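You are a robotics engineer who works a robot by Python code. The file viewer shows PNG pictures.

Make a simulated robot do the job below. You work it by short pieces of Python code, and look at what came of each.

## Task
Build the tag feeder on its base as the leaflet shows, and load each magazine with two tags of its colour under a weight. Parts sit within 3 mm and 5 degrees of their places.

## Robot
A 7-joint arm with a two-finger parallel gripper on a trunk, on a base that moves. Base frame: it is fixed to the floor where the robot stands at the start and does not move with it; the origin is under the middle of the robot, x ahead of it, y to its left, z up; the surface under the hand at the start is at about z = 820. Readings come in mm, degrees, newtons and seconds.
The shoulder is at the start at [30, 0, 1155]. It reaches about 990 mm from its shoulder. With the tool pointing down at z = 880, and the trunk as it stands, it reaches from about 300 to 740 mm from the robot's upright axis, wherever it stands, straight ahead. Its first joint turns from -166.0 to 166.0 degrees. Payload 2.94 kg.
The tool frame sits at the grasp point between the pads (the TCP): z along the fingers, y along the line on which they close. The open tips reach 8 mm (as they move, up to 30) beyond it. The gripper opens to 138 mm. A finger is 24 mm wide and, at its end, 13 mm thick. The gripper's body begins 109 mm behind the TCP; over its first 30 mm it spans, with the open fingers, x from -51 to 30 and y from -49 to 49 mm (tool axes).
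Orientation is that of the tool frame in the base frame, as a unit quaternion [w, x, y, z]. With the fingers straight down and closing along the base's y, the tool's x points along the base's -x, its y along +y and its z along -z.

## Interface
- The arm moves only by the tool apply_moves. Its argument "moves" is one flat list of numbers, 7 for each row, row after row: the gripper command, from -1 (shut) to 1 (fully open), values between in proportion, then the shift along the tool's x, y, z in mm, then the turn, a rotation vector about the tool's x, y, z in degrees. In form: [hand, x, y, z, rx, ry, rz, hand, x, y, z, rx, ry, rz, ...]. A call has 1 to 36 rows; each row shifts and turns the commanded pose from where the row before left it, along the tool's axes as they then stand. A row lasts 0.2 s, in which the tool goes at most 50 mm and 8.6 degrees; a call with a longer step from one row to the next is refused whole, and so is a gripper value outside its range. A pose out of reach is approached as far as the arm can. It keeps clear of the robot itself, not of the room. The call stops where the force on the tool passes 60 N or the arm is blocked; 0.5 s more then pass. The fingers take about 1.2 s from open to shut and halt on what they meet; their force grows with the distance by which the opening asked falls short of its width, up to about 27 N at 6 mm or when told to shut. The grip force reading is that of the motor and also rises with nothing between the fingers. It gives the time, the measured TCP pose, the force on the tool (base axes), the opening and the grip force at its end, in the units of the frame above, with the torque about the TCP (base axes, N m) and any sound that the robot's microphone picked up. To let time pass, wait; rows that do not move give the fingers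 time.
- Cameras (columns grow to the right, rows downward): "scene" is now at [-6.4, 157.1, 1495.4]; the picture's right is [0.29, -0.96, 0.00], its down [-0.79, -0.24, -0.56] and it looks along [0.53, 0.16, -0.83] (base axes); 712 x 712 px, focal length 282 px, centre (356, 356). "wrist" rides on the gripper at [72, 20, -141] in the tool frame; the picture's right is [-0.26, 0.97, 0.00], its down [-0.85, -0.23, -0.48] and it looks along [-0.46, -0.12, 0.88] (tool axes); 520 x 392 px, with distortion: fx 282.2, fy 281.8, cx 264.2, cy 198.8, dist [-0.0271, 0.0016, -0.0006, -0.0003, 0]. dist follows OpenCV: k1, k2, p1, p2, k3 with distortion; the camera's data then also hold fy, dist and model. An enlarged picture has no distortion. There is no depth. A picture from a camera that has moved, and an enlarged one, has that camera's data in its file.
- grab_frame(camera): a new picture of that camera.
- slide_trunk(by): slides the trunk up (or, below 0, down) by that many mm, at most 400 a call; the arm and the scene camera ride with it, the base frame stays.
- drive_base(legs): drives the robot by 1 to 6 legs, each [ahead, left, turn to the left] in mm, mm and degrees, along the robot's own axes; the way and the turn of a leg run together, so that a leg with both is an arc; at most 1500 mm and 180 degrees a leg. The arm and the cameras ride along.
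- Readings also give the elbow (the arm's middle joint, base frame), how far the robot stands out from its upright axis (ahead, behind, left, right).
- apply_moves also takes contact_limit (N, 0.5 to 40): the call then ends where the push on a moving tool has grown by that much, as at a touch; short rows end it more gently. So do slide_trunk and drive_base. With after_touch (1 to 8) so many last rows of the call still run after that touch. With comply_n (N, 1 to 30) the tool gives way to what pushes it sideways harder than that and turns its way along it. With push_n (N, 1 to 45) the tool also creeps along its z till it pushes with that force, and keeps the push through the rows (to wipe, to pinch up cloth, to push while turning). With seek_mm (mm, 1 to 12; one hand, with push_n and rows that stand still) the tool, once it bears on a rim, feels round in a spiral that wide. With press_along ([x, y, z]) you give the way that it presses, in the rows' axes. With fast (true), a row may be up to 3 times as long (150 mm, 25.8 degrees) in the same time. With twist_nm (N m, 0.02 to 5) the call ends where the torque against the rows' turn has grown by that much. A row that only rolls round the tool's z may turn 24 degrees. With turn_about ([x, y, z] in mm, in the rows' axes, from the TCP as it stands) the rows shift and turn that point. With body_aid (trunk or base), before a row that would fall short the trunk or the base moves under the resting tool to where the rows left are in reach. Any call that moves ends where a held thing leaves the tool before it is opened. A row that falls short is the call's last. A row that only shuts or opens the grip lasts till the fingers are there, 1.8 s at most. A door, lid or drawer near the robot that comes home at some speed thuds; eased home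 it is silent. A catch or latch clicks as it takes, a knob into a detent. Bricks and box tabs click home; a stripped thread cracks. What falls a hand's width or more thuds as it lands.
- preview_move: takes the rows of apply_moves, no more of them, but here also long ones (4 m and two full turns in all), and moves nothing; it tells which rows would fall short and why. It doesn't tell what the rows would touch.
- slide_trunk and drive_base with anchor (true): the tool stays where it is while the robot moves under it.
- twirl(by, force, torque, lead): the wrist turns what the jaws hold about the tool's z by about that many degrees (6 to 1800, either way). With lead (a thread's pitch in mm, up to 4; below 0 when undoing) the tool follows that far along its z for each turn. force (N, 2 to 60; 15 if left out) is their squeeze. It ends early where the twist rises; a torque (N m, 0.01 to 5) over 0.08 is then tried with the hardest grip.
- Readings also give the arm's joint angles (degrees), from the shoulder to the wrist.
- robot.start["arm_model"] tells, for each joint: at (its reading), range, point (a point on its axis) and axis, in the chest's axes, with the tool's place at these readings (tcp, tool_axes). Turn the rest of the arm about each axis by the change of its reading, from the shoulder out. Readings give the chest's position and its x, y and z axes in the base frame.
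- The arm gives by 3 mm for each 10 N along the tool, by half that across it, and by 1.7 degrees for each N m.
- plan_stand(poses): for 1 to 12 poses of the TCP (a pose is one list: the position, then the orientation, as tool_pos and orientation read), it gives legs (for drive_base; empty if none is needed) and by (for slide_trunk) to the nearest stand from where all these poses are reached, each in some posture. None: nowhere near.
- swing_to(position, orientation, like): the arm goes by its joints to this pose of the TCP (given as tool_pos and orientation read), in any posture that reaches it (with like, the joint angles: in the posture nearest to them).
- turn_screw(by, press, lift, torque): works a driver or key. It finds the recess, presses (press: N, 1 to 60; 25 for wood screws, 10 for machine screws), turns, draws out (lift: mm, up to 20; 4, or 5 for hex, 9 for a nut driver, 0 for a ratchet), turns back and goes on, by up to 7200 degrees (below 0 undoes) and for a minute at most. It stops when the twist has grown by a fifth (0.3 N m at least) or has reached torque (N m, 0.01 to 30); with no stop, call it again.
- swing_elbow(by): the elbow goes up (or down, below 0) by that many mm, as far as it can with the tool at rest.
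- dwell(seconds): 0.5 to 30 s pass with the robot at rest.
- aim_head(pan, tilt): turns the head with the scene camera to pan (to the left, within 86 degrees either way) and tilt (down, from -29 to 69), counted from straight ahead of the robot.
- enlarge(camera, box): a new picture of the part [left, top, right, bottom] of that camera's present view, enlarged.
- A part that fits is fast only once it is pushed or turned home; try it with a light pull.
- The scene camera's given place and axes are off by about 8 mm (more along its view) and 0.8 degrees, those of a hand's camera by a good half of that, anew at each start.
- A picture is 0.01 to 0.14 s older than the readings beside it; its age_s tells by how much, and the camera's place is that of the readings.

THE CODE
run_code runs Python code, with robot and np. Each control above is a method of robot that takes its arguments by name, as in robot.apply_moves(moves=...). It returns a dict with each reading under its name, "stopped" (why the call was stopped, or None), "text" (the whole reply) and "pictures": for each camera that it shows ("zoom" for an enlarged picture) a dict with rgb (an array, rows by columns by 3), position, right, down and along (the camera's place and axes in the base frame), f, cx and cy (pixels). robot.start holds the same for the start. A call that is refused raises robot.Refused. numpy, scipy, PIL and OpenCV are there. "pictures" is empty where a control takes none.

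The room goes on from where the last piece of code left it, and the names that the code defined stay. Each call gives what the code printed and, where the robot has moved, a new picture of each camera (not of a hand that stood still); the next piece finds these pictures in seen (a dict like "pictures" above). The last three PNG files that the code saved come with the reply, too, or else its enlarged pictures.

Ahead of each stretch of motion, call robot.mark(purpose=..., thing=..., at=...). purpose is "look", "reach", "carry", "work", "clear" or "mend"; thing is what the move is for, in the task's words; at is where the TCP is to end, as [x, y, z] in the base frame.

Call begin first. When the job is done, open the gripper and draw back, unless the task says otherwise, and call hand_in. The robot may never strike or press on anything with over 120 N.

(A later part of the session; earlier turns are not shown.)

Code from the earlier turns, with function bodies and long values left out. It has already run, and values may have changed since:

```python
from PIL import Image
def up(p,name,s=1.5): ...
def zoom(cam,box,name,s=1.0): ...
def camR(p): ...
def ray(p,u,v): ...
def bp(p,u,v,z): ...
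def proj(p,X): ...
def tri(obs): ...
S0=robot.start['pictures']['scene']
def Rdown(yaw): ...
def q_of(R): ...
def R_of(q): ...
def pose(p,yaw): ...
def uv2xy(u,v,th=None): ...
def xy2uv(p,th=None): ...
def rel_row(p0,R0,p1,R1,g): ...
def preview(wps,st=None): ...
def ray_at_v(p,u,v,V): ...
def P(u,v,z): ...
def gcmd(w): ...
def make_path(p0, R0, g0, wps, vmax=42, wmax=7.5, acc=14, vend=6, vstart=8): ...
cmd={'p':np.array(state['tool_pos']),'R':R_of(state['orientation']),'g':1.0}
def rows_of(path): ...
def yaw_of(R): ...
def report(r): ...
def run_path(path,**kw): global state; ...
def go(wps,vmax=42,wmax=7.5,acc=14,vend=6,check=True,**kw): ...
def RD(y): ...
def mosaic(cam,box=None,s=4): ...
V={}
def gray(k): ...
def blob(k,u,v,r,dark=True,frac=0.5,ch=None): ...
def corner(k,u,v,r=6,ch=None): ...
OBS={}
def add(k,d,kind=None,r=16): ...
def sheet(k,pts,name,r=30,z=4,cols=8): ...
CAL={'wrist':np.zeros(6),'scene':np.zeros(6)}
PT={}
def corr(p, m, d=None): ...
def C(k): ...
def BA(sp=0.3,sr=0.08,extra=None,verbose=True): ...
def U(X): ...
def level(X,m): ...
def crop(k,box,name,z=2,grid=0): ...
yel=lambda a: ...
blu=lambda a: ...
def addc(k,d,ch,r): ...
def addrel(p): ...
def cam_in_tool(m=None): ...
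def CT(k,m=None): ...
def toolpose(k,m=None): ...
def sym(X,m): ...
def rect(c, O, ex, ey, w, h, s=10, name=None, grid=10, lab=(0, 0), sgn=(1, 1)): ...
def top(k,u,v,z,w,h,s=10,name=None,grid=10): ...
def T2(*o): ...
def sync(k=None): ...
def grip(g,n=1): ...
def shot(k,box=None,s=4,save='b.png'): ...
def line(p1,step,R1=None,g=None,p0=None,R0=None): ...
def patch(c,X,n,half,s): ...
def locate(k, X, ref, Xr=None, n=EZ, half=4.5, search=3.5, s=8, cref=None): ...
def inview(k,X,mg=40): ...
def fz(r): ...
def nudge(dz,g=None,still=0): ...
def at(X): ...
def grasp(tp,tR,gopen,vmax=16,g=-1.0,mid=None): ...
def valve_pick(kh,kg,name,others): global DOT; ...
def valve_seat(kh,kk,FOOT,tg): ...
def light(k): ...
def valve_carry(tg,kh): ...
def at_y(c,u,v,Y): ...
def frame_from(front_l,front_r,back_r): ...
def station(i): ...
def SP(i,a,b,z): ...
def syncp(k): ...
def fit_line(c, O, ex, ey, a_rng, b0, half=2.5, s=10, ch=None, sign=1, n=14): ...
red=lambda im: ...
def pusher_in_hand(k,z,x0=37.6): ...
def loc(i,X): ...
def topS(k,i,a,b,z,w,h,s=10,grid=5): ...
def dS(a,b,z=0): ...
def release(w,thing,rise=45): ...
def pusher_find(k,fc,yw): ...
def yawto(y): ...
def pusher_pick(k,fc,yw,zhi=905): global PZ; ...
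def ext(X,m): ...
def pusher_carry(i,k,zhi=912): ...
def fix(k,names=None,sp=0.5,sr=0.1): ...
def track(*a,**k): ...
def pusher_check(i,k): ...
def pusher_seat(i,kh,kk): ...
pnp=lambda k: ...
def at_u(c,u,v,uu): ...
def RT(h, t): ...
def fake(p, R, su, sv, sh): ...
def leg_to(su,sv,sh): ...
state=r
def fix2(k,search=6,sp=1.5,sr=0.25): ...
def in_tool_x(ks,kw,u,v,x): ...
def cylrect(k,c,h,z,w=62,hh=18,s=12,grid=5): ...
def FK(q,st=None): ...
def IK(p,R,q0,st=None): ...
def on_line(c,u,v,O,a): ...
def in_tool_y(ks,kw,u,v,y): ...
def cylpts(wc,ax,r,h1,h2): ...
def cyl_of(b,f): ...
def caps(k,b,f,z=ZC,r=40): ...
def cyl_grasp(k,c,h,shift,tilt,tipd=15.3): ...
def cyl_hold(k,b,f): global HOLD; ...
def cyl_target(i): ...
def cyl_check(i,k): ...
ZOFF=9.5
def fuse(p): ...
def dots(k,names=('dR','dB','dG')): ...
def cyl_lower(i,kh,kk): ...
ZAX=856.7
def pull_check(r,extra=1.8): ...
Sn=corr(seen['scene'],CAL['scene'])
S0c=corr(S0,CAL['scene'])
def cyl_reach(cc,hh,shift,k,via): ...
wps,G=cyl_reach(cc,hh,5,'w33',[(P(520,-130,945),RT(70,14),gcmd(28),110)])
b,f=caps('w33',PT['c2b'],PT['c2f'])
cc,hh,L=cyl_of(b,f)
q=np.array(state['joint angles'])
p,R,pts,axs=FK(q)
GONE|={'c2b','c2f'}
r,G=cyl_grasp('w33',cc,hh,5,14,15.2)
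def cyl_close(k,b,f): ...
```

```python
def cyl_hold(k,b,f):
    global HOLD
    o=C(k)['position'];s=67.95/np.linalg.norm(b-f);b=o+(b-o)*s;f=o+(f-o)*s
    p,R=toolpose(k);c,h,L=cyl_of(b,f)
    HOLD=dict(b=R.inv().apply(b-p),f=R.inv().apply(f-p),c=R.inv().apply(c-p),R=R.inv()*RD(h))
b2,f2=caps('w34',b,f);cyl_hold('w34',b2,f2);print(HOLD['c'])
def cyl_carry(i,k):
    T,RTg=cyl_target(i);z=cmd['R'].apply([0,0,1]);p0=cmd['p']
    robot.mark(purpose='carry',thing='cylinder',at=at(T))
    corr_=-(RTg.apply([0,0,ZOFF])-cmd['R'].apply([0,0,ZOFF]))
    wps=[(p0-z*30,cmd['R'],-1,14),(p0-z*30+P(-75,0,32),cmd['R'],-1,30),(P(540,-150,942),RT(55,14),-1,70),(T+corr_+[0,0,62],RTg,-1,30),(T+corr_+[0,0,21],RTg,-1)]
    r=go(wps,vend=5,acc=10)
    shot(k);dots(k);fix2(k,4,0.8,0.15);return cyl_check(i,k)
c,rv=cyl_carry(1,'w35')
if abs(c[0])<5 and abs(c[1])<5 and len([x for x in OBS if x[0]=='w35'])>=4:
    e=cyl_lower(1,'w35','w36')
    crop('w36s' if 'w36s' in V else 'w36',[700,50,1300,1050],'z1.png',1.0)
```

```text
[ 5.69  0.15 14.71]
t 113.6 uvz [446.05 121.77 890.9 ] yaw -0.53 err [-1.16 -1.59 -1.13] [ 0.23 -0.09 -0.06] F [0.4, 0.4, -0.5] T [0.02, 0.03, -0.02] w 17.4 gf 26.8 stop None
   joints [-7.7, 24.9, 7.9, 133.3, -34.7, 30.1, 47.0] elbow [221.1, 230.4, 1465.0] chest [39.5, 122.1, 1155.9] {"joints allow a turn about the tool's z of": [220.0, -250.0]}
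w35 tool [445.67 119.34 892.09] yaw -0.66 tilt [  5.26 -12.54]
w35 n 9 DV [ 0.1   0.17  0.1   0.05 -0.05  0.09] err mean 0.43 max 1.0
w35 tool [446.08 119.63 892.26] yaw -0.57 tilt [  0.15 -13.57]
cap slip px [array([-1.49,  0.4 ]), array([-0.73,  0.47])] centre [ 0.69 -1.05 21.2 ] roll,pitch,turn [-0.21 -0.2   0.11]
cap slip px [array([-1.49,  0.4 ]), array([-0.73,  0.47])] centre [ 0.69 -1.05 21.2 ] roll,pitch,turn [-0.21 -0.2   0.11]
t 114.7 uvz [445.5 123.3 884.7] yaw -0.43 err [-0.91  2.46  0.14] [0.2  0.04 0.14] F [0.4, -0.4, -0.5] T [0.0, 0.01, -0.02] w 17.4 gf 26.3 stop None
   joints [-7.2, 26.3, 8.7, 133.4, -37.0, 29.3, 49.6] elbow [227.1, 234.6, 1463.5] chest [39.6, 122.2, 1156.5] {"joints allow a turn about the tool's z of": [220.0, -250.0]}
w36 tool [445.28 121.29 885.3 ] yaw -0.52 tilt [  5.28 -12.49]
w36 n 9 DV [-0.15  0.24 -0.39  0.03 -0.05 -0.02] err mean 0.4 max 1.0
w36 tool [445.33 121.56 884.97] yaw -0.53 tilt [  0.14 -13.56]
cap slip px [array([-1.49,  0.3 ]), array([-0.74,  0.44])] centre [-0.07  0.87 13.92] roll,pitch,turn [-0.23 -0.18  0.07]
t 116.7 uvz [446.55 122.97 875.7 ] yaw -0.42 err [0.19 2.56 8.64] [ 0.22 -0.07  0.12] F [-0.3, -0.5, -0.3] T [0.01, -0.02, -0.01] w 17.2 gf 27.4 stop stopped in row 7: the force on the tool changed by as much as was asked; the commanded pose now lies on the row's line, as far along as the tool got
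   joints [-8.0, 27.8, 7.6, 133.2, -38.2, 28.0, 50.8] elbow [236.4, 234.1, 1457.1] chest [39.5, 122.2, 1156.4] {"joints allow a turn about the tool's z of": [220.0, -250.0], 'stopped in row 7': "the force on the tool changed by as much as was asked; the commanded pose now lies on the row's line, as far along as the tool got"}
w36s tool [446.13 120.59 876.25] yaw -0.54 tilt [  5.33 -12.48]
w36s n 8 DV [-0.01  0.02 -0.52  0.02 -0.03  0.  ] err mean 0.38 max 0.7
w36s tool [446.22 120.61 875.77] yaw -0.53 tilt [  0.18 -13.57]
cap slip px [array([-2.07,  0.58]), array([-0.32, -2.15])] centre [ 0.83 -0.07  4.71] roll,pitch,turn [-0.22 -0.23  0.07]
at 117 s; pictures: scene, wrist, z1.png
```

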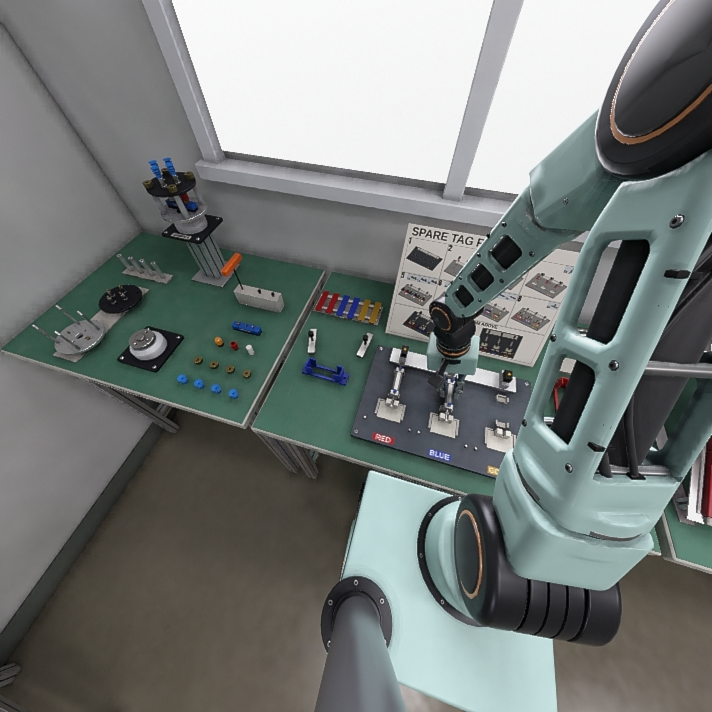

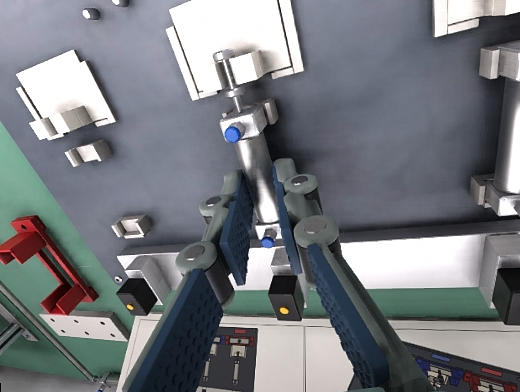

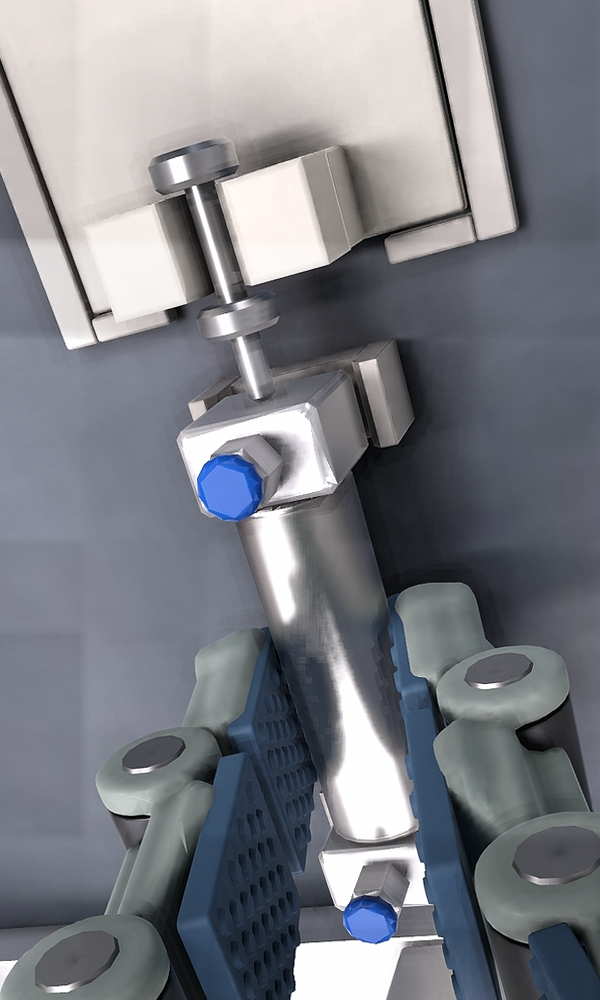

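```python
CA=109.1
syncp('w36s');a=cmd['p']+dS(-1.1,0,0.3)
r=run_path([(a,cmd['R'],-1)]+line(a-[0,0,9],2.2,p0=a),contact_limit=6)
shot('w37',None,save=None);dots('w37');fix('w37',None,0.7,0.12);c,rv=cyl_check(1,'w37')
def cyl_home(k,i):
    syncp(k);robot.mark(purpose='work',thing='cylinder',at=at(cmd['p']))
    dn=[float(x) for x in R_of(state['orientation']).inv().apply([0,0,-1])]
    r=run_path([(cmd['p'].copy(),cmd['R'],-1)]*4,push_n=15,press_along=dn)
    shot(k+'p',None,save=None);dots(k+'p');fix(k+'p',None,0.7,0.12);c,rv=cyl_check(i,k+'p')
    if c[2]<0.9: pull_check(r,1.2)
if c[2]<2.5: cyl_home('w37',1)
Image.new('RGB',(8,8)).save('x.png')
```

```text
t 118.4 uvz [444.47 123.18 870.3 ] yaw -0.42 err [-1.58  2.12  3.23] [-0.17  0.2   0.11] F [2.7, 1.3, -3.2] T [-0.07, 0.14, 0.01] w 17.2 gf 27.3 stop stopped in row 6: the force on the tool changed by as much as was asked; the commanded pose now lies on the row's line, as far along as the tool got
   joints [-8.3, 28.6, 7.3, 133.1, -38.4, 27.6, 51.0] elbow [238.6, 239.1, 1452.2] chest [39.9, 122.4, 1156.5] {"joints allow a turn about the tool's z of": [220.0, -250.0], 'heard': 'snap', 'stopped in row 6': "the force on the tool changed by as much as was asked; the commanded pose now lies on the row's line, as far along as the tool got"}
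w37 tool [445.04 120.87 870.41] yaw -0.45 tilt [  5.08 -12.62]
w37 n 6 DV [ 0.31  0.23  0.73  0.03 -0.09  0.01] err mean 0.29 max 0.4
w37 tool [445.63 120.95 871.26] yaw -0.44 tilt [ -0.05 -13.62]
cap slip px [array([-1.24,  0.59]), array([-0.26, -0.42])] centre [0.38 0.25 0.23] roll,pitch,turn [-0.17  0.04 -0.02]
t 119.3 uvz [444.38 123.22 870.2 ] yaw -0.4 err [-2.02  1.62 -1.06] [-0.07 -0.25  0.04] F [1.1, 0.4, 14.6] T [-0.09, 0.07, 0.04] w 17.6 gf 27.3 stop None
   joints [-8.9, 28.7, 6.9, 133.1, -38.9, 27.3, 51.6] elbow [240.0, 241.4, 1456.4] chest [39.1, 122.1, 1156.3] {'mean force': [1.74, 1.3, 13.42], "joints allow a turn about the tool's z of": [220.0, -250.0]}
w37p tool [445.26 121.27 870.74] yaw -0.42 tilt [  5.41 -12.64]
w37p n 6 DV [ 0.25 -0.12  0.34  0.02 -0.07  0.  ] err mean 0.33 max 0.6
w37p tool [445.61 121.04 871.18] yaw -0.42 tilt [  0.23 -13.76]
cap slip px [array([-1.27,  0.81]), array([-0.91,  1.58])] centre [0.43 0.3  0.13] roll,pitch,turn [-0.02 -0.25 -0.05]
t 120.4 uvz [444.34 123.13 870.3 ] yaw -0.4 err [-2.02  1.52 -8.79] [ 0.04 -0.22  0.04] F [2.1, 2.4, -10.1] T [-0.03, -0.03, 0.06] w 17.4 gf 26.7 stop None
   joints [-8.9, 28.4, 6.8, 133.4, -38.8, 27.2, 51.6] elbow [235.2, 243.0, 1453.1] chest [40.7, 123.0, 1155.1] {'mean force': [2.08, 1.65, -9.0], "joints allow a turn about the tool's z of": [220.0, -250.0]}
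rose 0.1 pull -9.0
at 120 s; pictures: scene, wrist, x.png
```

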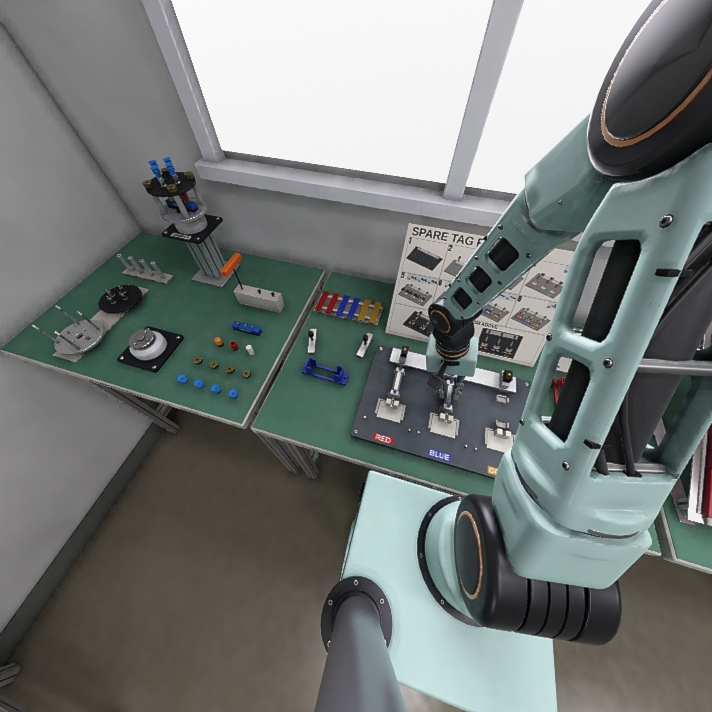

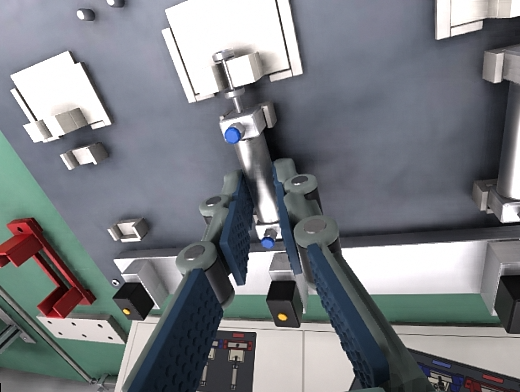

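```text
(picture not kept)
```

```python
cc,hh,L=cyl_of(PT['c1b'],PT['c1f']);print(U(cc),hh)
release(30,'cylinder');cmd['p']=cmd['p']+[0,0,3.0]
wps,G=cyl_reach(cc,hh,5,'w38',[(P(530,-150,942),RT(75,14),gcmd(28),110)])
robot.mark(purpose='reach',thing='cylinder',at=at(G))
r=go(wps,acc=10,vend=4)
shot('w38');GONE|={'c1b','c1f'};fix('w38',['lfR','xs','lfR2'])
b,f=caps('w38',PT['c1b'],PT['c1f']);cc,hh,L=cyl_of(b,f);print(U(b),U(f),U(cc),hh,L)
q=np.array(state['joint angles']);p,R,pts,axs=FK(q);print('wrist',U(pts[5]+[0,0,9]),'elbow',U(pts[3]))
```

```text
[ 780.45 -239.81  838.7 ] 96.92162675728808
t 121.4 uvz [444.75 123.07 870.3 ] yaw -0.41 err [-1.62  1.62 -8.79] [ 0.02 -0.11  0.03] F [-0.8, 0.2, -0.1] T [-0.01, 0.0, 0.02] w 30.3 gf 0.0 stop None
   joints [-8.9, 28.5, 6.8, 133.4, -38.8, 27.2, 51.6] elbow [233.9, 244.8, 1454.9] chest [39.6, 121.7, 1156.8] {'mean force': [0.23, 0.44, -0.2], "joints allow a turn about the tool's z of": [220.0, -250.0]}
tmp tool [444.51 120.39 870.82] yaw -0.41
22 every row is in reach
t 126.4 uvz [ 769.59 -235.43  878.4 ] yaw 96.71 err [-1.04  0.17  1.86] [ 0.15 -0.4  -0.21] F [0.4, -0.9, -0.2] T [-0.01, 0.01, 0.04] w 26.2 gf 0.0 stop None
   joints [44.6, 73.7, 40.7, 45.8, -35.3, 57.6, -114.3] elbow [401.0, 21.2, 1230.6] chest [39.5, 121.8, 1156.9] {"joints allow a turn about the tool's z of": [310.0, -60.0]}
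w38 tool [ 772.02 -234.78  878.8 ] yaw 96.7 tilt [12.44  6.92]
w38 tool [ 772.02 -234.78  878.8 ] yaw 96.7 tilt [14.14  1.63]
[ 777.16 -206.2   858.25] [ 785.52 -273.68  858.25] [ 781.34 -239.94  838.65] 97.06091746091761 67.9968602499315
wrist [ 702.18 -243.27 1152.15] elbow [ 380.22 -134.16 1233.02]
at 126 s; pictures: scene, wrist
```

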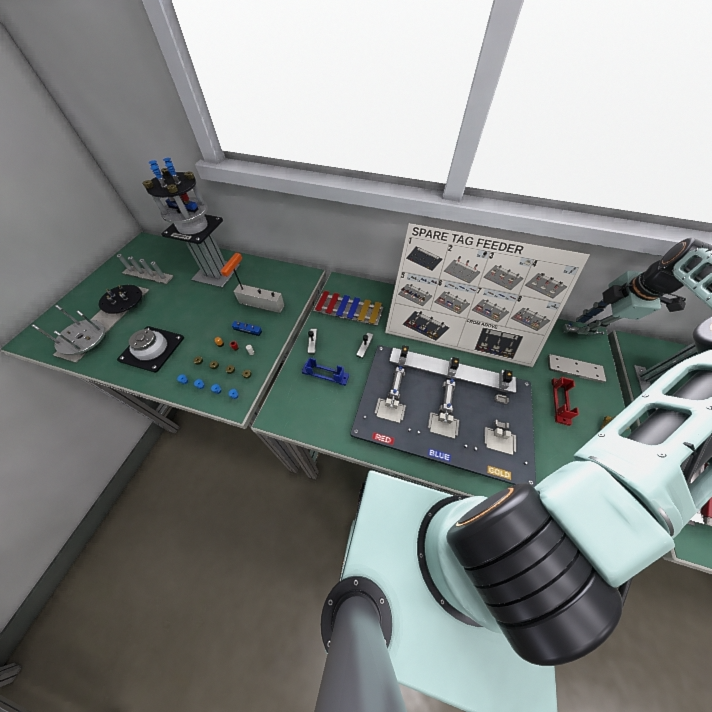

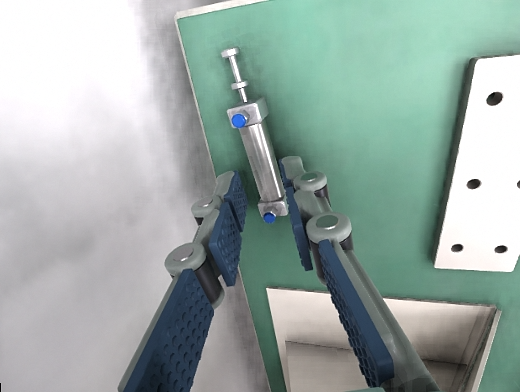

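```python
r,G=cyl_grasp('w38',cc,hh,5,14,15.2)
cyl_close('w39',b,f)
CA=108.9
c,rv=cyl_carry(2,'w40')
Image.fromarray(np.hstack([topS('w40',2,60,0,864,26,28,12),topS('w40',2,60,0,ZAX+c[2],26,28,12)])).save('z1.png')
```

```text
t 127.9 uvz [ 775.13 -234.59  853.3 ] yaw 97.24 err [-2.12  0.04 -0.1 ] [ 0.25 -0.39  0.18] F [1.0, -0.2, 2.6] T [0.02, 0.01, 0.01] w 25.8 gf 0.1 stop None
   joints [43.2, 77.1, 40.3, 42.3, -35.4, 57.3, -115.8] elbow [406.3, 30.4, 1211.6] chest [39.5, 121.9, 1156.9] {"joints allow a turn about the tool's z of": [310.0, -60.0]}
t 128.7 uvz [ 774.42 -234.73  853.  ] yaw 97.24 err [-2.72 -0.36 -0.4 ] [ 0.25 -0.39  0.18] F [-0.8, 0.0, 0.9] T [0.04, 0.02, -0.03] w 17.7 gf 27.2 stop None
   joints [43.3, 77.1, 40.2, 42.5, -35.5, 57.1, -115.8] elbow [408.7, 27.9, 1209.2] chest [39.5, 121.7, 1156.8] {'mean force': [-0.12, 0.04, 0.88], "joints allow a turn about the tool's z of": [310.0, -60.0]}
w39 tool [ 776.22 -233.99  853.27] yaw 97.21 tilt [12.37  7.06]
w39 tool [ 776.22 -233.99  853.27] yaw 97.21 tilt [14.13  1.79]
barrel in tool [ 5.87  0.24 14.65] 97.12267576614809 68.14980963124168 moved [-0.9   0.84  0.  ] [-0.81  0.7   0.  ]
t 133.3 uvz [445.26  -8.98 888.6 ] yaw -0.04 err [-1.27 -0.98 -3.33] [ 0.02 -0.19  0.18] F [-0.3, 0.1, -0.3] T [0.01, 0.0, 0.01] w 17.7 gf 26.6 stop None
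   joints [6.1, 24.5, -0.7, 135.1, -38.4, 23.1, 29.2] elbow [239.6, 183.7, 1471.9] chest [39.7, 121.8, 1157.0] {"joints allow a turn about the tool's z of": [240.0, -230.0]}
w40 tool [446.14 -11.26 889.36] yaw -0.06 tilt [  5.62 -13.14]
w40 n 4 DV [ 0.4  -0.21  1.07 -0.   -0.05  0.06] err mean 0.34 max 0.4
w40 tool [446.58 -11.58 890.52] yaw -0.0 tilt [  0.22 -14.31]
cap slip px [array([-1.65, -0.34]), array([-1.49,  0.07])] centre [ 2.13 -0.4  19.55] roll,pitch,turn [ 0.07 -0.23 -0.22]
at 133 s; pictures: scene, wrist, z1.png
```

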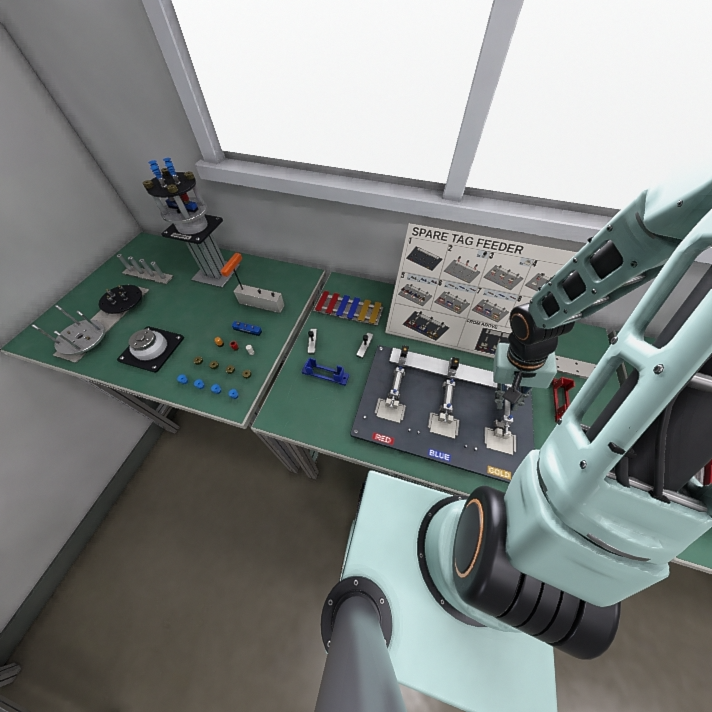

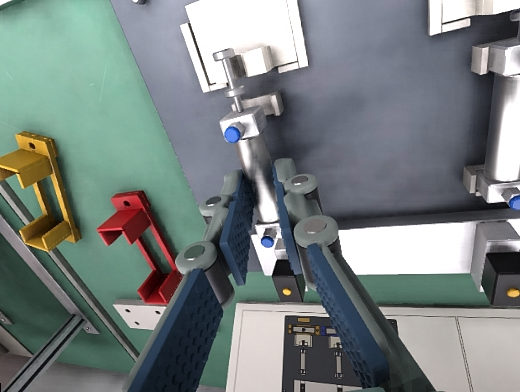

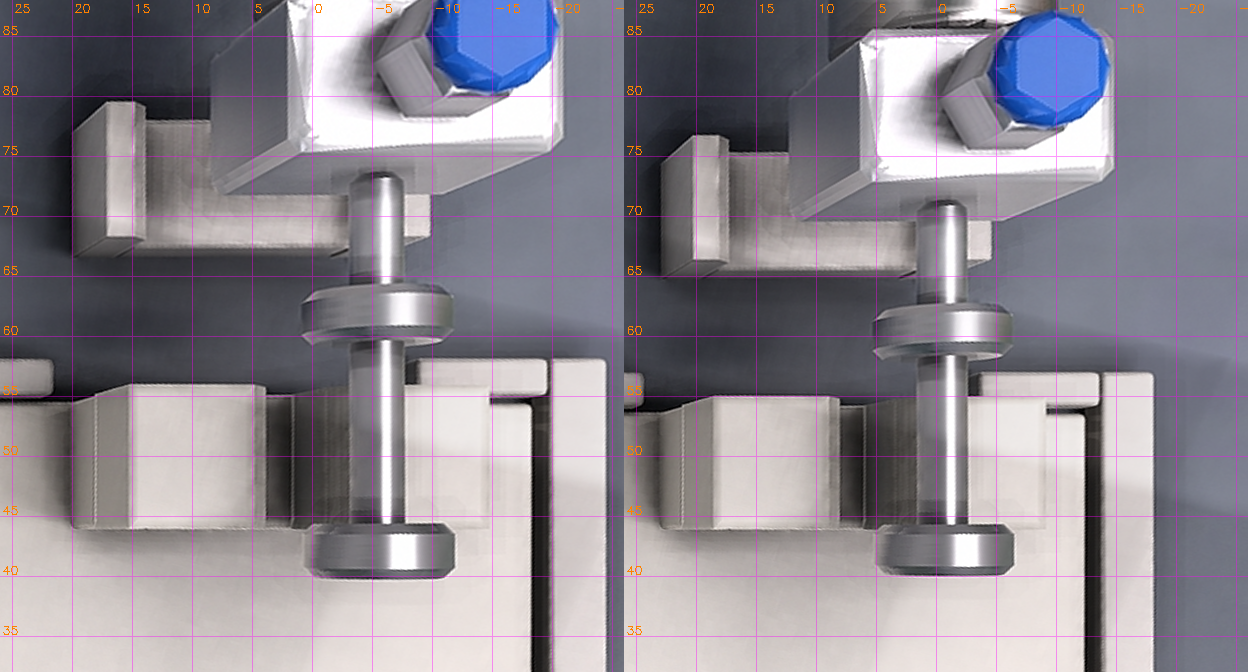

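```python
CA=109.0
e=cyl_lower(2,'w40','w41')
if e is not None and e[0][2]<2.5: cyl_home('w41s',2)
crop('w41s' if 'w41s' in V else 'w41',[700,50,1300,1050],'z1.png',0.9)
```

```text
cap slip px [array([-1.65, -0.34]), array([-1.49,  0.07])] centre [ 2.03 -0.4  19.55] roll,pitch,turn [ 0.07 -0.23 -0.22]
t 134.1 uvz [443.99  -8.13 884.4 ] yaw -0.51 err [-1.68  2.59 -0.07] [-0.07 -0.26 -0.51] F [0.4, 0.4, -0.9] T [0.01, 0.0, 0.03] w 17.7 gf 27.0 stop None
   joints [5.3, 25.4, -1.6, 135.4, -39.1, 22.1, 30.6] elbow [243.7, 185.7, 1466.6] chest [39.7, 121.8, 1156.9] {"joints allow a turn about the tool's z of": [240.0, -230.0]}
w41 tool [443.59 -11.05 884.22] yaw -0.52 tilt [  5.51 -13.25]
w41 n 4 DV [ 0.39 -0.26  0.24  0.01  0.01  0.06] err mean 0.39 max 0.5
w41 tool [443.89 -11.36 884.45] yaw -0.47 tilt [  0.03 -14.35]
cap slip px [array([-1.72, -0.38]), array([-1.6 ,  0.11])] centre [-0.7  -0.16 13.49] roll,pitch,turn [ 0.11 -0.15  0.24]
t 136.5 uvz [443.85  -8.72 870.9 ] yaw -0.52 err [-1.64  2.01  3.94] [-0.09 -0.15 -0.06] F [-0.7, 0.4, -1.8] T [-0.04, 0.04, 0.01] w 17.7 gf 26.6 stop stopped in row 9: the force on the tool changed by as much as was asked; the commanded pose now lies on the row's line, as far along as the tool got
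   joints [5.0, 27.7, -1.8, 135.0, -41.8, 20.6, 33.6] elbow [258.7, 190.1, 1460.0] chest [39.7, 121.8, 1156.3] {"joints allow a turn about the tool's z of": [240.0, -230.0], 'heard': 'snap', 'stopped in row 9': "the force on the tool changed by as much as was asked; the commanded pose now lies on the row's line, as far along as the tool got"}
w41s tool [444.95 -10.77 871.29] yaw -0.52 tilt [  5.45 -13.23]
w41s n 4 DV [ 0.41 -0.11  0.13  0.01  0.    0.05] err mean 0.37 max 0.5
w41s tool [445.34 -10.94 871.41] yaw -0.47 tilt [ -0.02 -14.3 ]
cap slip px [array([-1.79, -0.25]), array([-2.09,  0.56])] centre [0.73 0.28 0.45] roll,pitch,turn [ 0.06 -0.1   0.25]
t 137.4 uvz [443.8   -8.59 870.8 ] yaw -0.5 err [-2.32  1.58 -0.61] [-0.07 -0.24 -0.03] F [1.2, 0.3, 13.2] T [-0.07, 0.08, -0.04] w 17.2 gf 27.2 stop None
   joints [4.5, 27.8, -2.2, 135.0, -42.1, 20.4, 34.1] elbow [257.3, 192.2, 1458.9] chest [38.2, 121.6, 1155.1] {'mean force': [0.83, 0.41, 12.74], "joints allow a turn about the tool's z of": [240.0, -230.0]}
w41sp tool [443.81 -11.52 871.69] yaw -0.54 tilt [  5.67 -13.34]
w41sp n 4 DV [ 1.1   0.93 -0.35  0.04  0.    0.07] err mean 0.29 max 0.5
w41sp tool [445.27 -10.91 871.32] yaw -0.47 tilt [  0.16 -14.46]
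cap slip px [array([-2.07,  0.  ]), array([-2.94,  1.62])] centre [0.7  0.27 0.36] roll,pitch,turn [ 0.22 -0.29  0.25]
t 138.5 uvz [443.85  -8.72 870.8 ] yaw -0.51 err [-2.22  1.48 -7.81] [-0.09 -0.13 -0.04] F [0.0, 1.3, -7.8] T [0.02, -0.08, -0.03] w 17.2 gf 27.7 stop None
   joints [4.7, 27.6, -2.2, 135.1, -42.0, 20.3, 33.9] elbow [255.2, 193.2, 1458.9] chest [38.9, 121.8, 1155.4] {'mean force': [0.32, 1.45, -6.47], "joints allow a turn about the tool's z of": [240.0, -230.0]}
rose 0.0 pull -6.47
at 139 s; pictures: scene, wrist, z1.png
```

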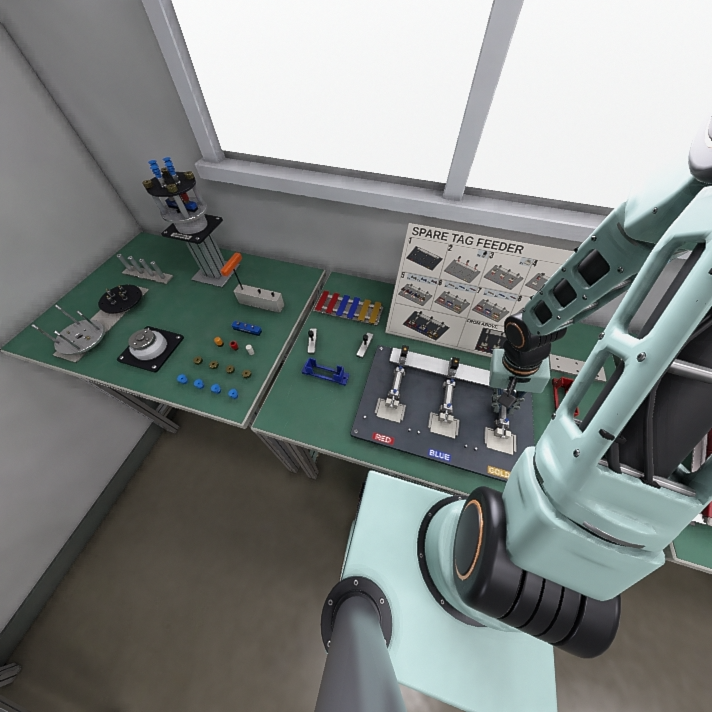

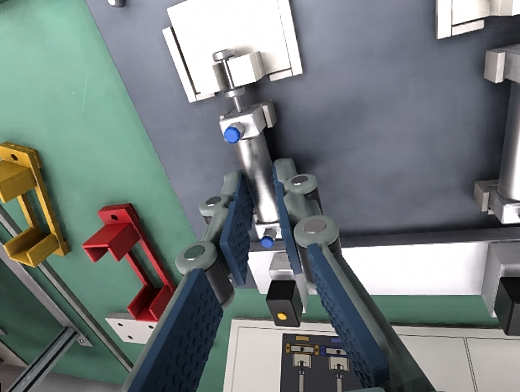

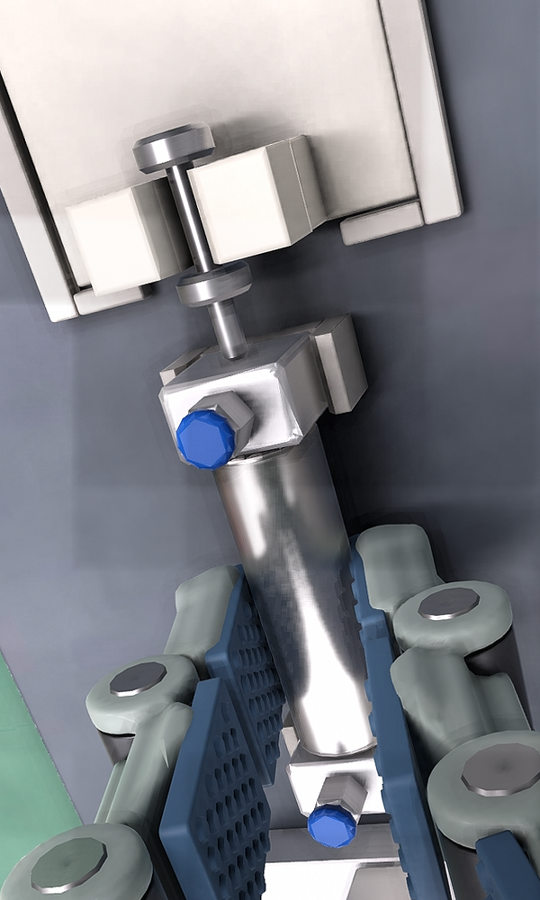

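```python
crop('w13',[0,440,620,1120],'z1.png',1.5)
crop('w19',[240,600,1300,1568],'z2.png',1.2)
crop('w40',[0,480,800,1260],'z3.png',1.3)
```

```text
at 139 s; pictures: z1.png, z2.png, z3.png
```

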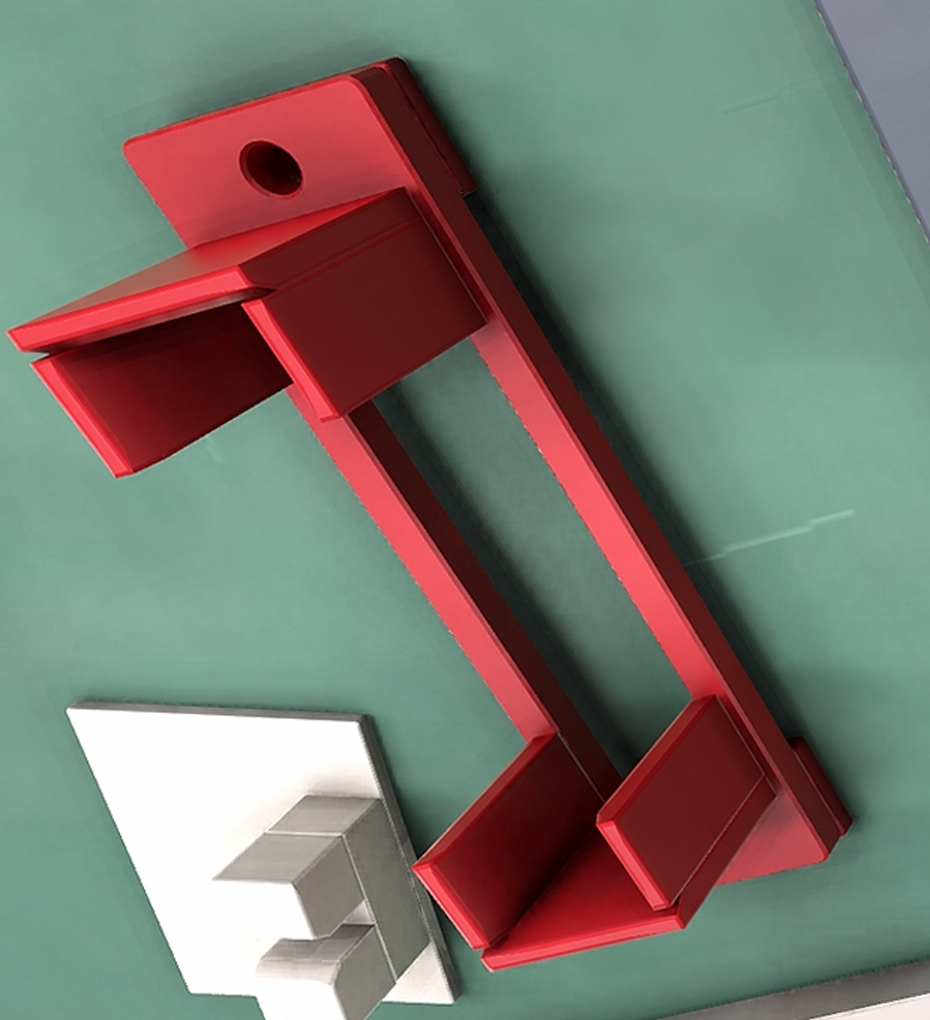

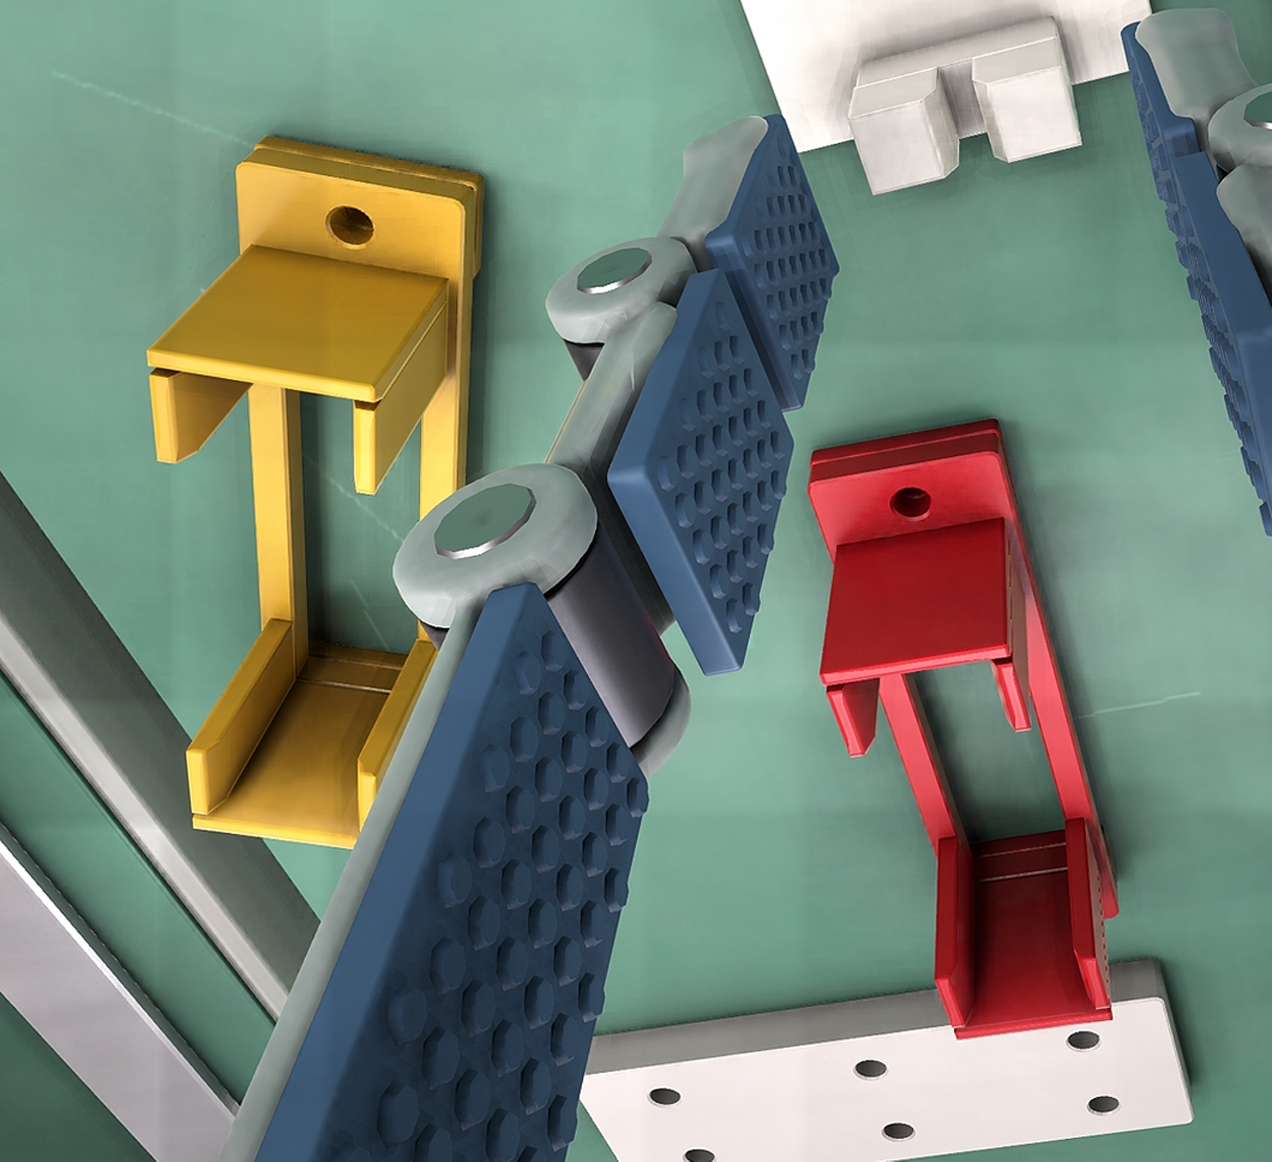

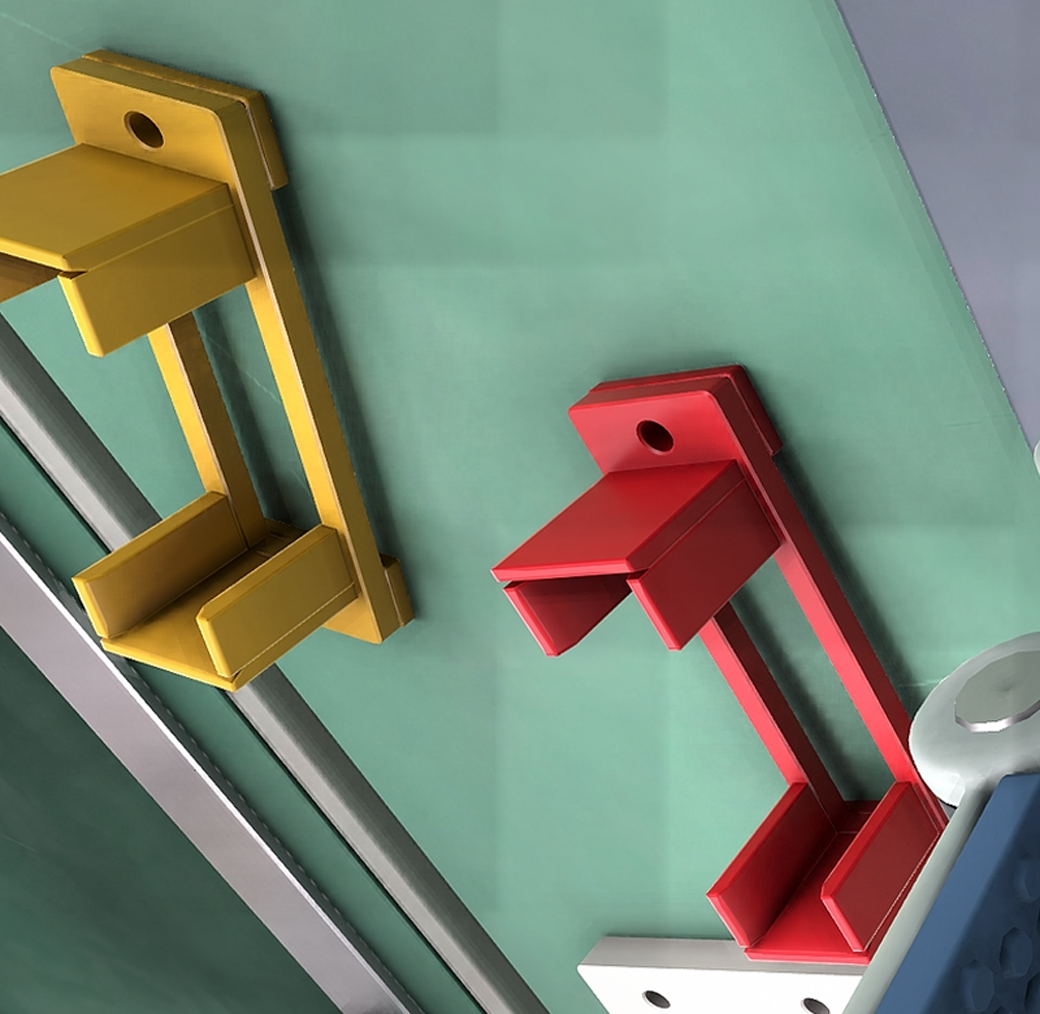

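```python
def c13(x,y): return ('w13',x/1.5,440+y/1.5)
def c19(x,y): return ('w19',240+x/1.2,600+y/1.2)
def c40(x,y): return ('w40',x/1.3,480+y/1.3)
print('R near hole',T2(*c13(271,168),*c19(910,503),*c40(655,436),'s0',1683.5,634))
print('R far hole',T2('w2',975,279,'w11',1556,99))
print('G near hole',T2(*c19(350,226),*c40(143,129),'s0',1883,752.5))
print('G far hole',U(bp(C('w15'),1283,84,838)))
print('R wall top near L',T2(*c13(240,266),*c19(1009,648),*c40(626,560)),'R',T2(*c13(9,330),*c19(820,673),*c40(491,571)))
print('R wall top far',T2(*c13(683,926),*c19(1111,1019)),T2(*c13(490,970),*c19(957,1037)))
print('R side wall inner end foot',T2(*c13(485,321),*c40(779,544)))
print('R foot corner',T2(*c13(478,190),*c40(781,450)))
print('B holes',U(bp(C('s0'),472,826,838)),T2('s0',472,826,'w0',1398,848))
mRn=bp(C('w13'),*c13(271,168)[1:],838);mRf=bp(C('w2'),975,279,838)
def magrect(k,c,h,z,w=70,hh=24,s=10):
    R=RD(h);return rect(C(k),np.r_[c[:2],z],R.apply([-1,0,0]),R.apply([0,-1,0]),w,hh,s,None,5,(0,0))
d=xy2uv(mRf-mRn);h=np.degrees(np.arctan2(d[1],d[0]));print(h,np.hypot(*d),U((mRn+mRf)/2))
Image.fromarray(np.vstack([magrect('w13',(mRn+mRf)/2,h,838),magrect('w2',(mRn+mRf)/2,h,838),magrect('w13',(mRn+mRf)/2,h,868)])).save('z1.png')
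```

```text
R near hole (array([ 466.35, -168.9 ,  837.43]), [0.27, 0.24, 0.21, 0.15])
R far hole (array([ 576.32, -170.01,  838.44]), [0.09, 0.09])
G near hole (array([ 394.38, -239.58,  837.52]), [0.19, 0.13, 0.21])
G far hole [ 494.73 -285.25  838.  ]
R wall top near L (array([ 472.8 , -153.46,  868.19]), [0.36, 0.36, 0.1]) R (array([ 472.43, -183.72,  867.59]), [0.41, 0.18, 0.41])
R wall top far (array([ 570.5 , -155.21,  867.82]), [0.2, 0.2]) (array([ 570.32, -185.07,  867.5 ]), [0.04, 0.04])
R side wall inner end foot (array([ 490.99, -153.24,  839.17]), [0.15, 0.15])
R foot corner (array([ 476.38, -150.83,  830.19]), [0.28, 0.28])
B holes [425.12 386.61 838.  ] (array([424.16, 386.07, 839.11]), [0.31, 0.31])
-1.0022173697349106 110.2832838344471 [ 521.3  -169.08  838.  ]
at 139 s; pictures: z1.png
```

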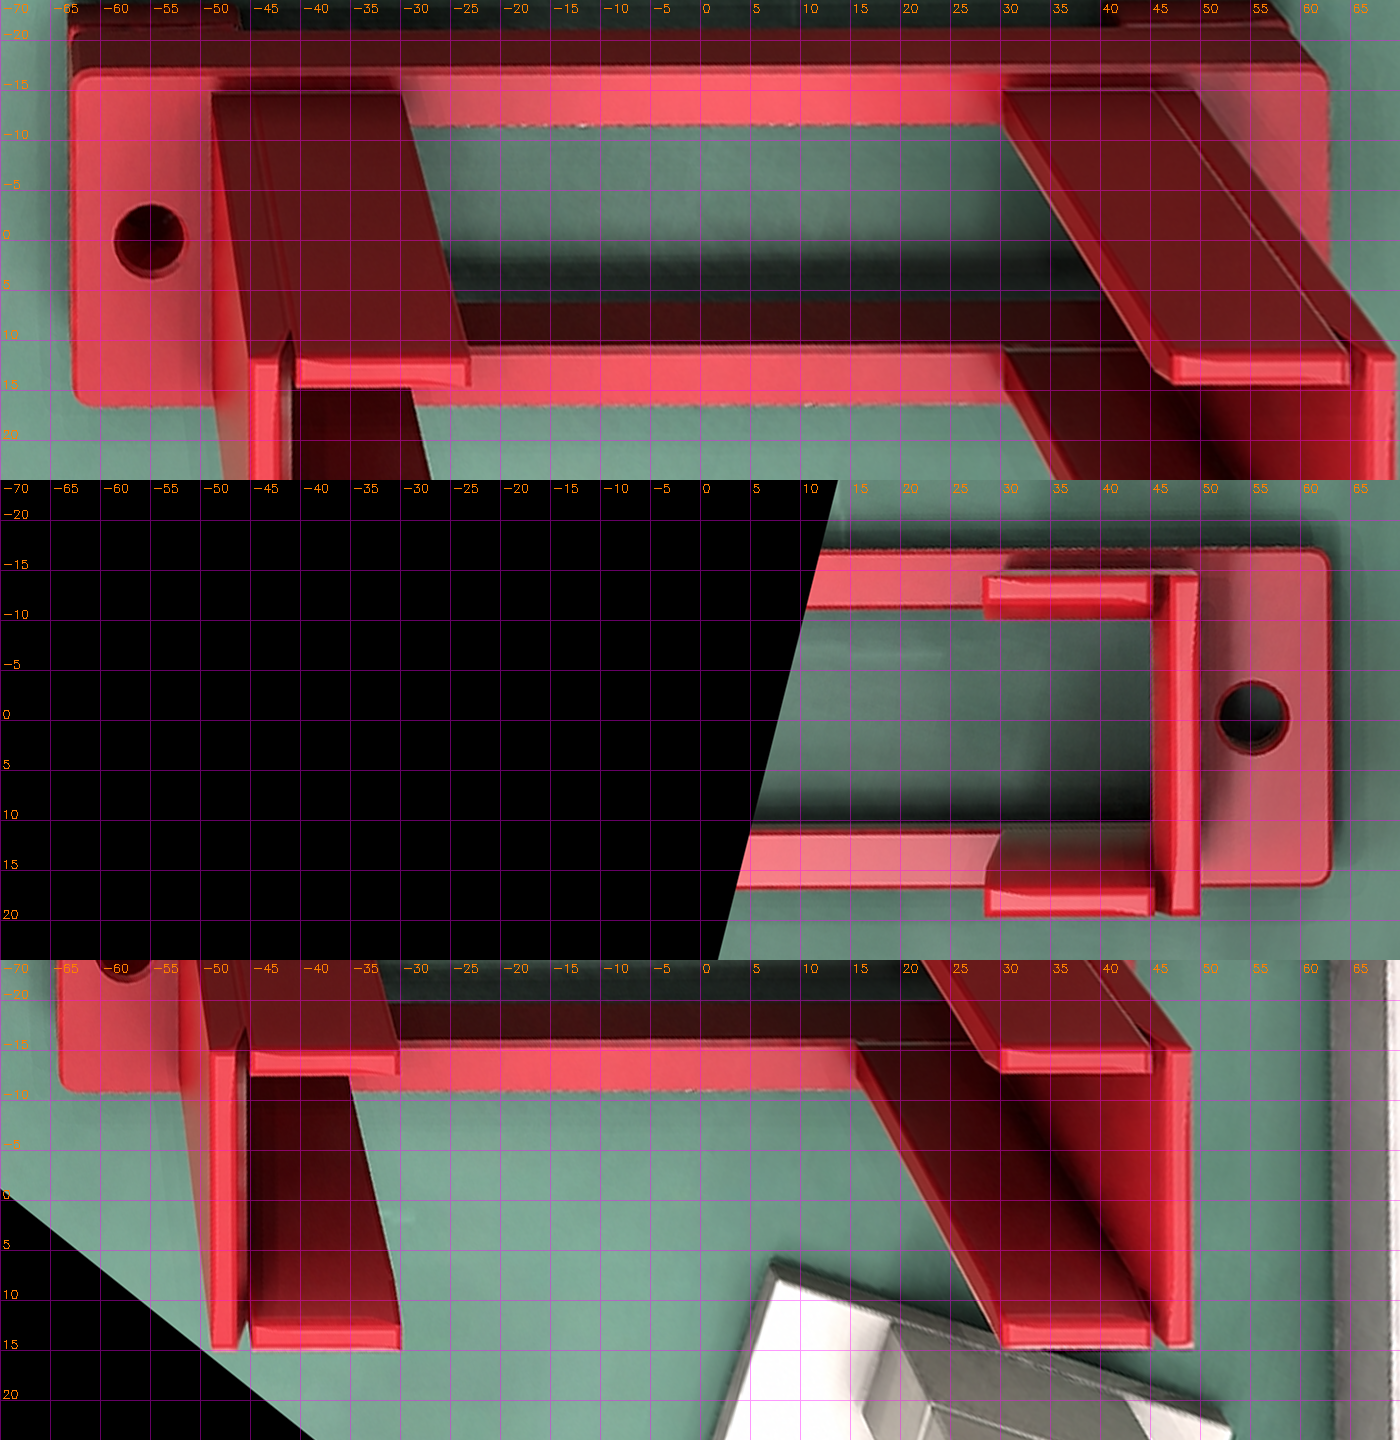

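```python
COL={'R':lambda im:im[...,0]-im[...,1],'G':lambda im:im[...,0]-im[...,2],'B':lambda im:im[...,2]-im[...,1]}
def satch(col):
    f=COL[col];return lambda im:f(im)/(im.sum(-1)+30)*300
def mag_fit(c,O,X,Y,col,h0=3.0,verbose=True):
    # O: middle of the frame's top; X toward the camera, Y along the magazine
    ch=satch(col);O=np.array(O,float);X=np.array(X,float);Y=np.array(Y,float);ang=0
    for it in range(3):
        h=h0 if it==0 else 1.2
        k1,e1=fit_line(c,O,Y,X,(-22,22),11.1,h,ch=ch,sign=1,n=20)
        k2,e2=fit_line(c,O,Y,X,(-22,22),-16.9,h,ch=ch,sign=1,n=20)
        kl,e3=fit_line(c,O,X,Y,(9,14.5),62.9,h,ch=ch,sign=-1,n=8)
        kr,e4=fit_line(c,O,X,Y,(9,14.5),-62.9,h,ch=ch,sign=1,n=8)
        yl,yr=np.polyval(kl,12),np.polyval(kr,12);dx=(k1[1]-11.1+k2[1]+16.9)/2;t=-np.arctan((k1[0]+k2[0])/2)
        O=O+X*dx+Y*((yl+yr)/2-12*t);X,Y=X*np.cos(t)+Y*np.sin(t),Y*np.cos(t)-X*np.sin(t);ang+=np.degrees(t)
    if verbose: print('length',round(yl-yr,2),'rails',round(k1[1]-k2[1],2),'slopes',np.degrees([k1[0],k2[0]]),'fit',np.array([e1,e2,e3,e4]),'turned',round(ang,2))
    return O,X,Y
def head_of(X): d=xy2uv(-X);return float(np.degrees(np.arctan2(d[1],d[0])))
ZF=838.4
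def mag_reach(mc,h,k,col,first,zhi=935):
    T=np.r_[mc[:2],863.0];robot.mark(purpose='reach',thing={'R':'red','G':'gold','B':'blue'}[col]+' magazine',at=at(T))
    go(first+[(np.r_[mc[:2],zhi],RD(h),gcmd(112),28),(np.r_[mc[:2],893],RD(h),gcmd(112))])
    shot(k);dots(k);fix2(k,4,0.6,0.12)
    O,X,Y=mag_fit(C(k),np.r_[mc[:2],ZF],RD(h).apply([1,0,0]),RD(h).apply([0,1,0]),col);print(U(O),head_of(X))
    Image.fromarray(rect(C(k),O,-Y,X,72,24,10,None,5)).save('z1.png')
    return O,head_of(X)
release(30,'cylinder');cmd['p']=cmd['p']+[0,0,2.5]
p0=cmd['p'];z=cmd['R'].apply([0,0,1])
O,h=mag_reach(P(521.3,-169.4,0),89.4,'w42','R',[(p0-z*58,cmd['R'],gcmd(34),22)])
```

```text
t 139.5 uvz [444.03  -8.79 870.9 ] yaw -0.51 err [-2.02  1.48 -7.71] [-0.09 -0.13 -0.04] F [0.0, 0.8, 0.5] T [0.01, 0.0, 0.01] w 29.4 gf 0.1 stop None
   joints [4.6, 27.7, -2.2, 135.1, -41.9, 20.4, 33.9] elbow [255.2, 193.2, 1458.9] chest [38.6, 121.6, 1155.5] {'mean force': [-0.63, 0.2, -0.46], "joints allow a turn about the tool's z of": [240.0, -230.0]}
tmp tool [444.01 -11.75 871.8 ] yaw -0.55
t 143.3 uvz [ 522.25 -168.05  891.4 ] yaw 89.52 err [ 0.36  1.61 -1.6 ] [ 0.09 -0.06  0.12] F [-0.3, 0.8, -1.3] T [0.04, 0.01, -0.02] w 111.8 gf 0.0 stop None
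   joints [56.3, 41.7, 30.5, 104.9, -30.3, 41.7, -98.5] elbow [295.4, 3.6, 1404.9] chest [38.6, 121.6, 1155.5] {"joints allow a turn about the tool's z of": [340.0, -100.0]}
w42 tool [ 522.56 -167.65  892.11] yaw 89.45 tilt [0.08 0.04]
w42 n 2 DV [-0.15  0.51 -0.06  0.04 -0.01  0.05] err mean 0.63 max 0.7
w42 tool [ 522.62 -167.02  892.1 ] yaw 89.5 tilt [0.12 0.04]
length 125.8 rails 27.92 slopes [-0.03  0.04] fit [0.01 0.01 0.   0.01] turned 0.02
[ 521.38 -169.63  838.4 ] 89.37931444382346
at 143 s; pictures: scene, wrist, z1.png
```

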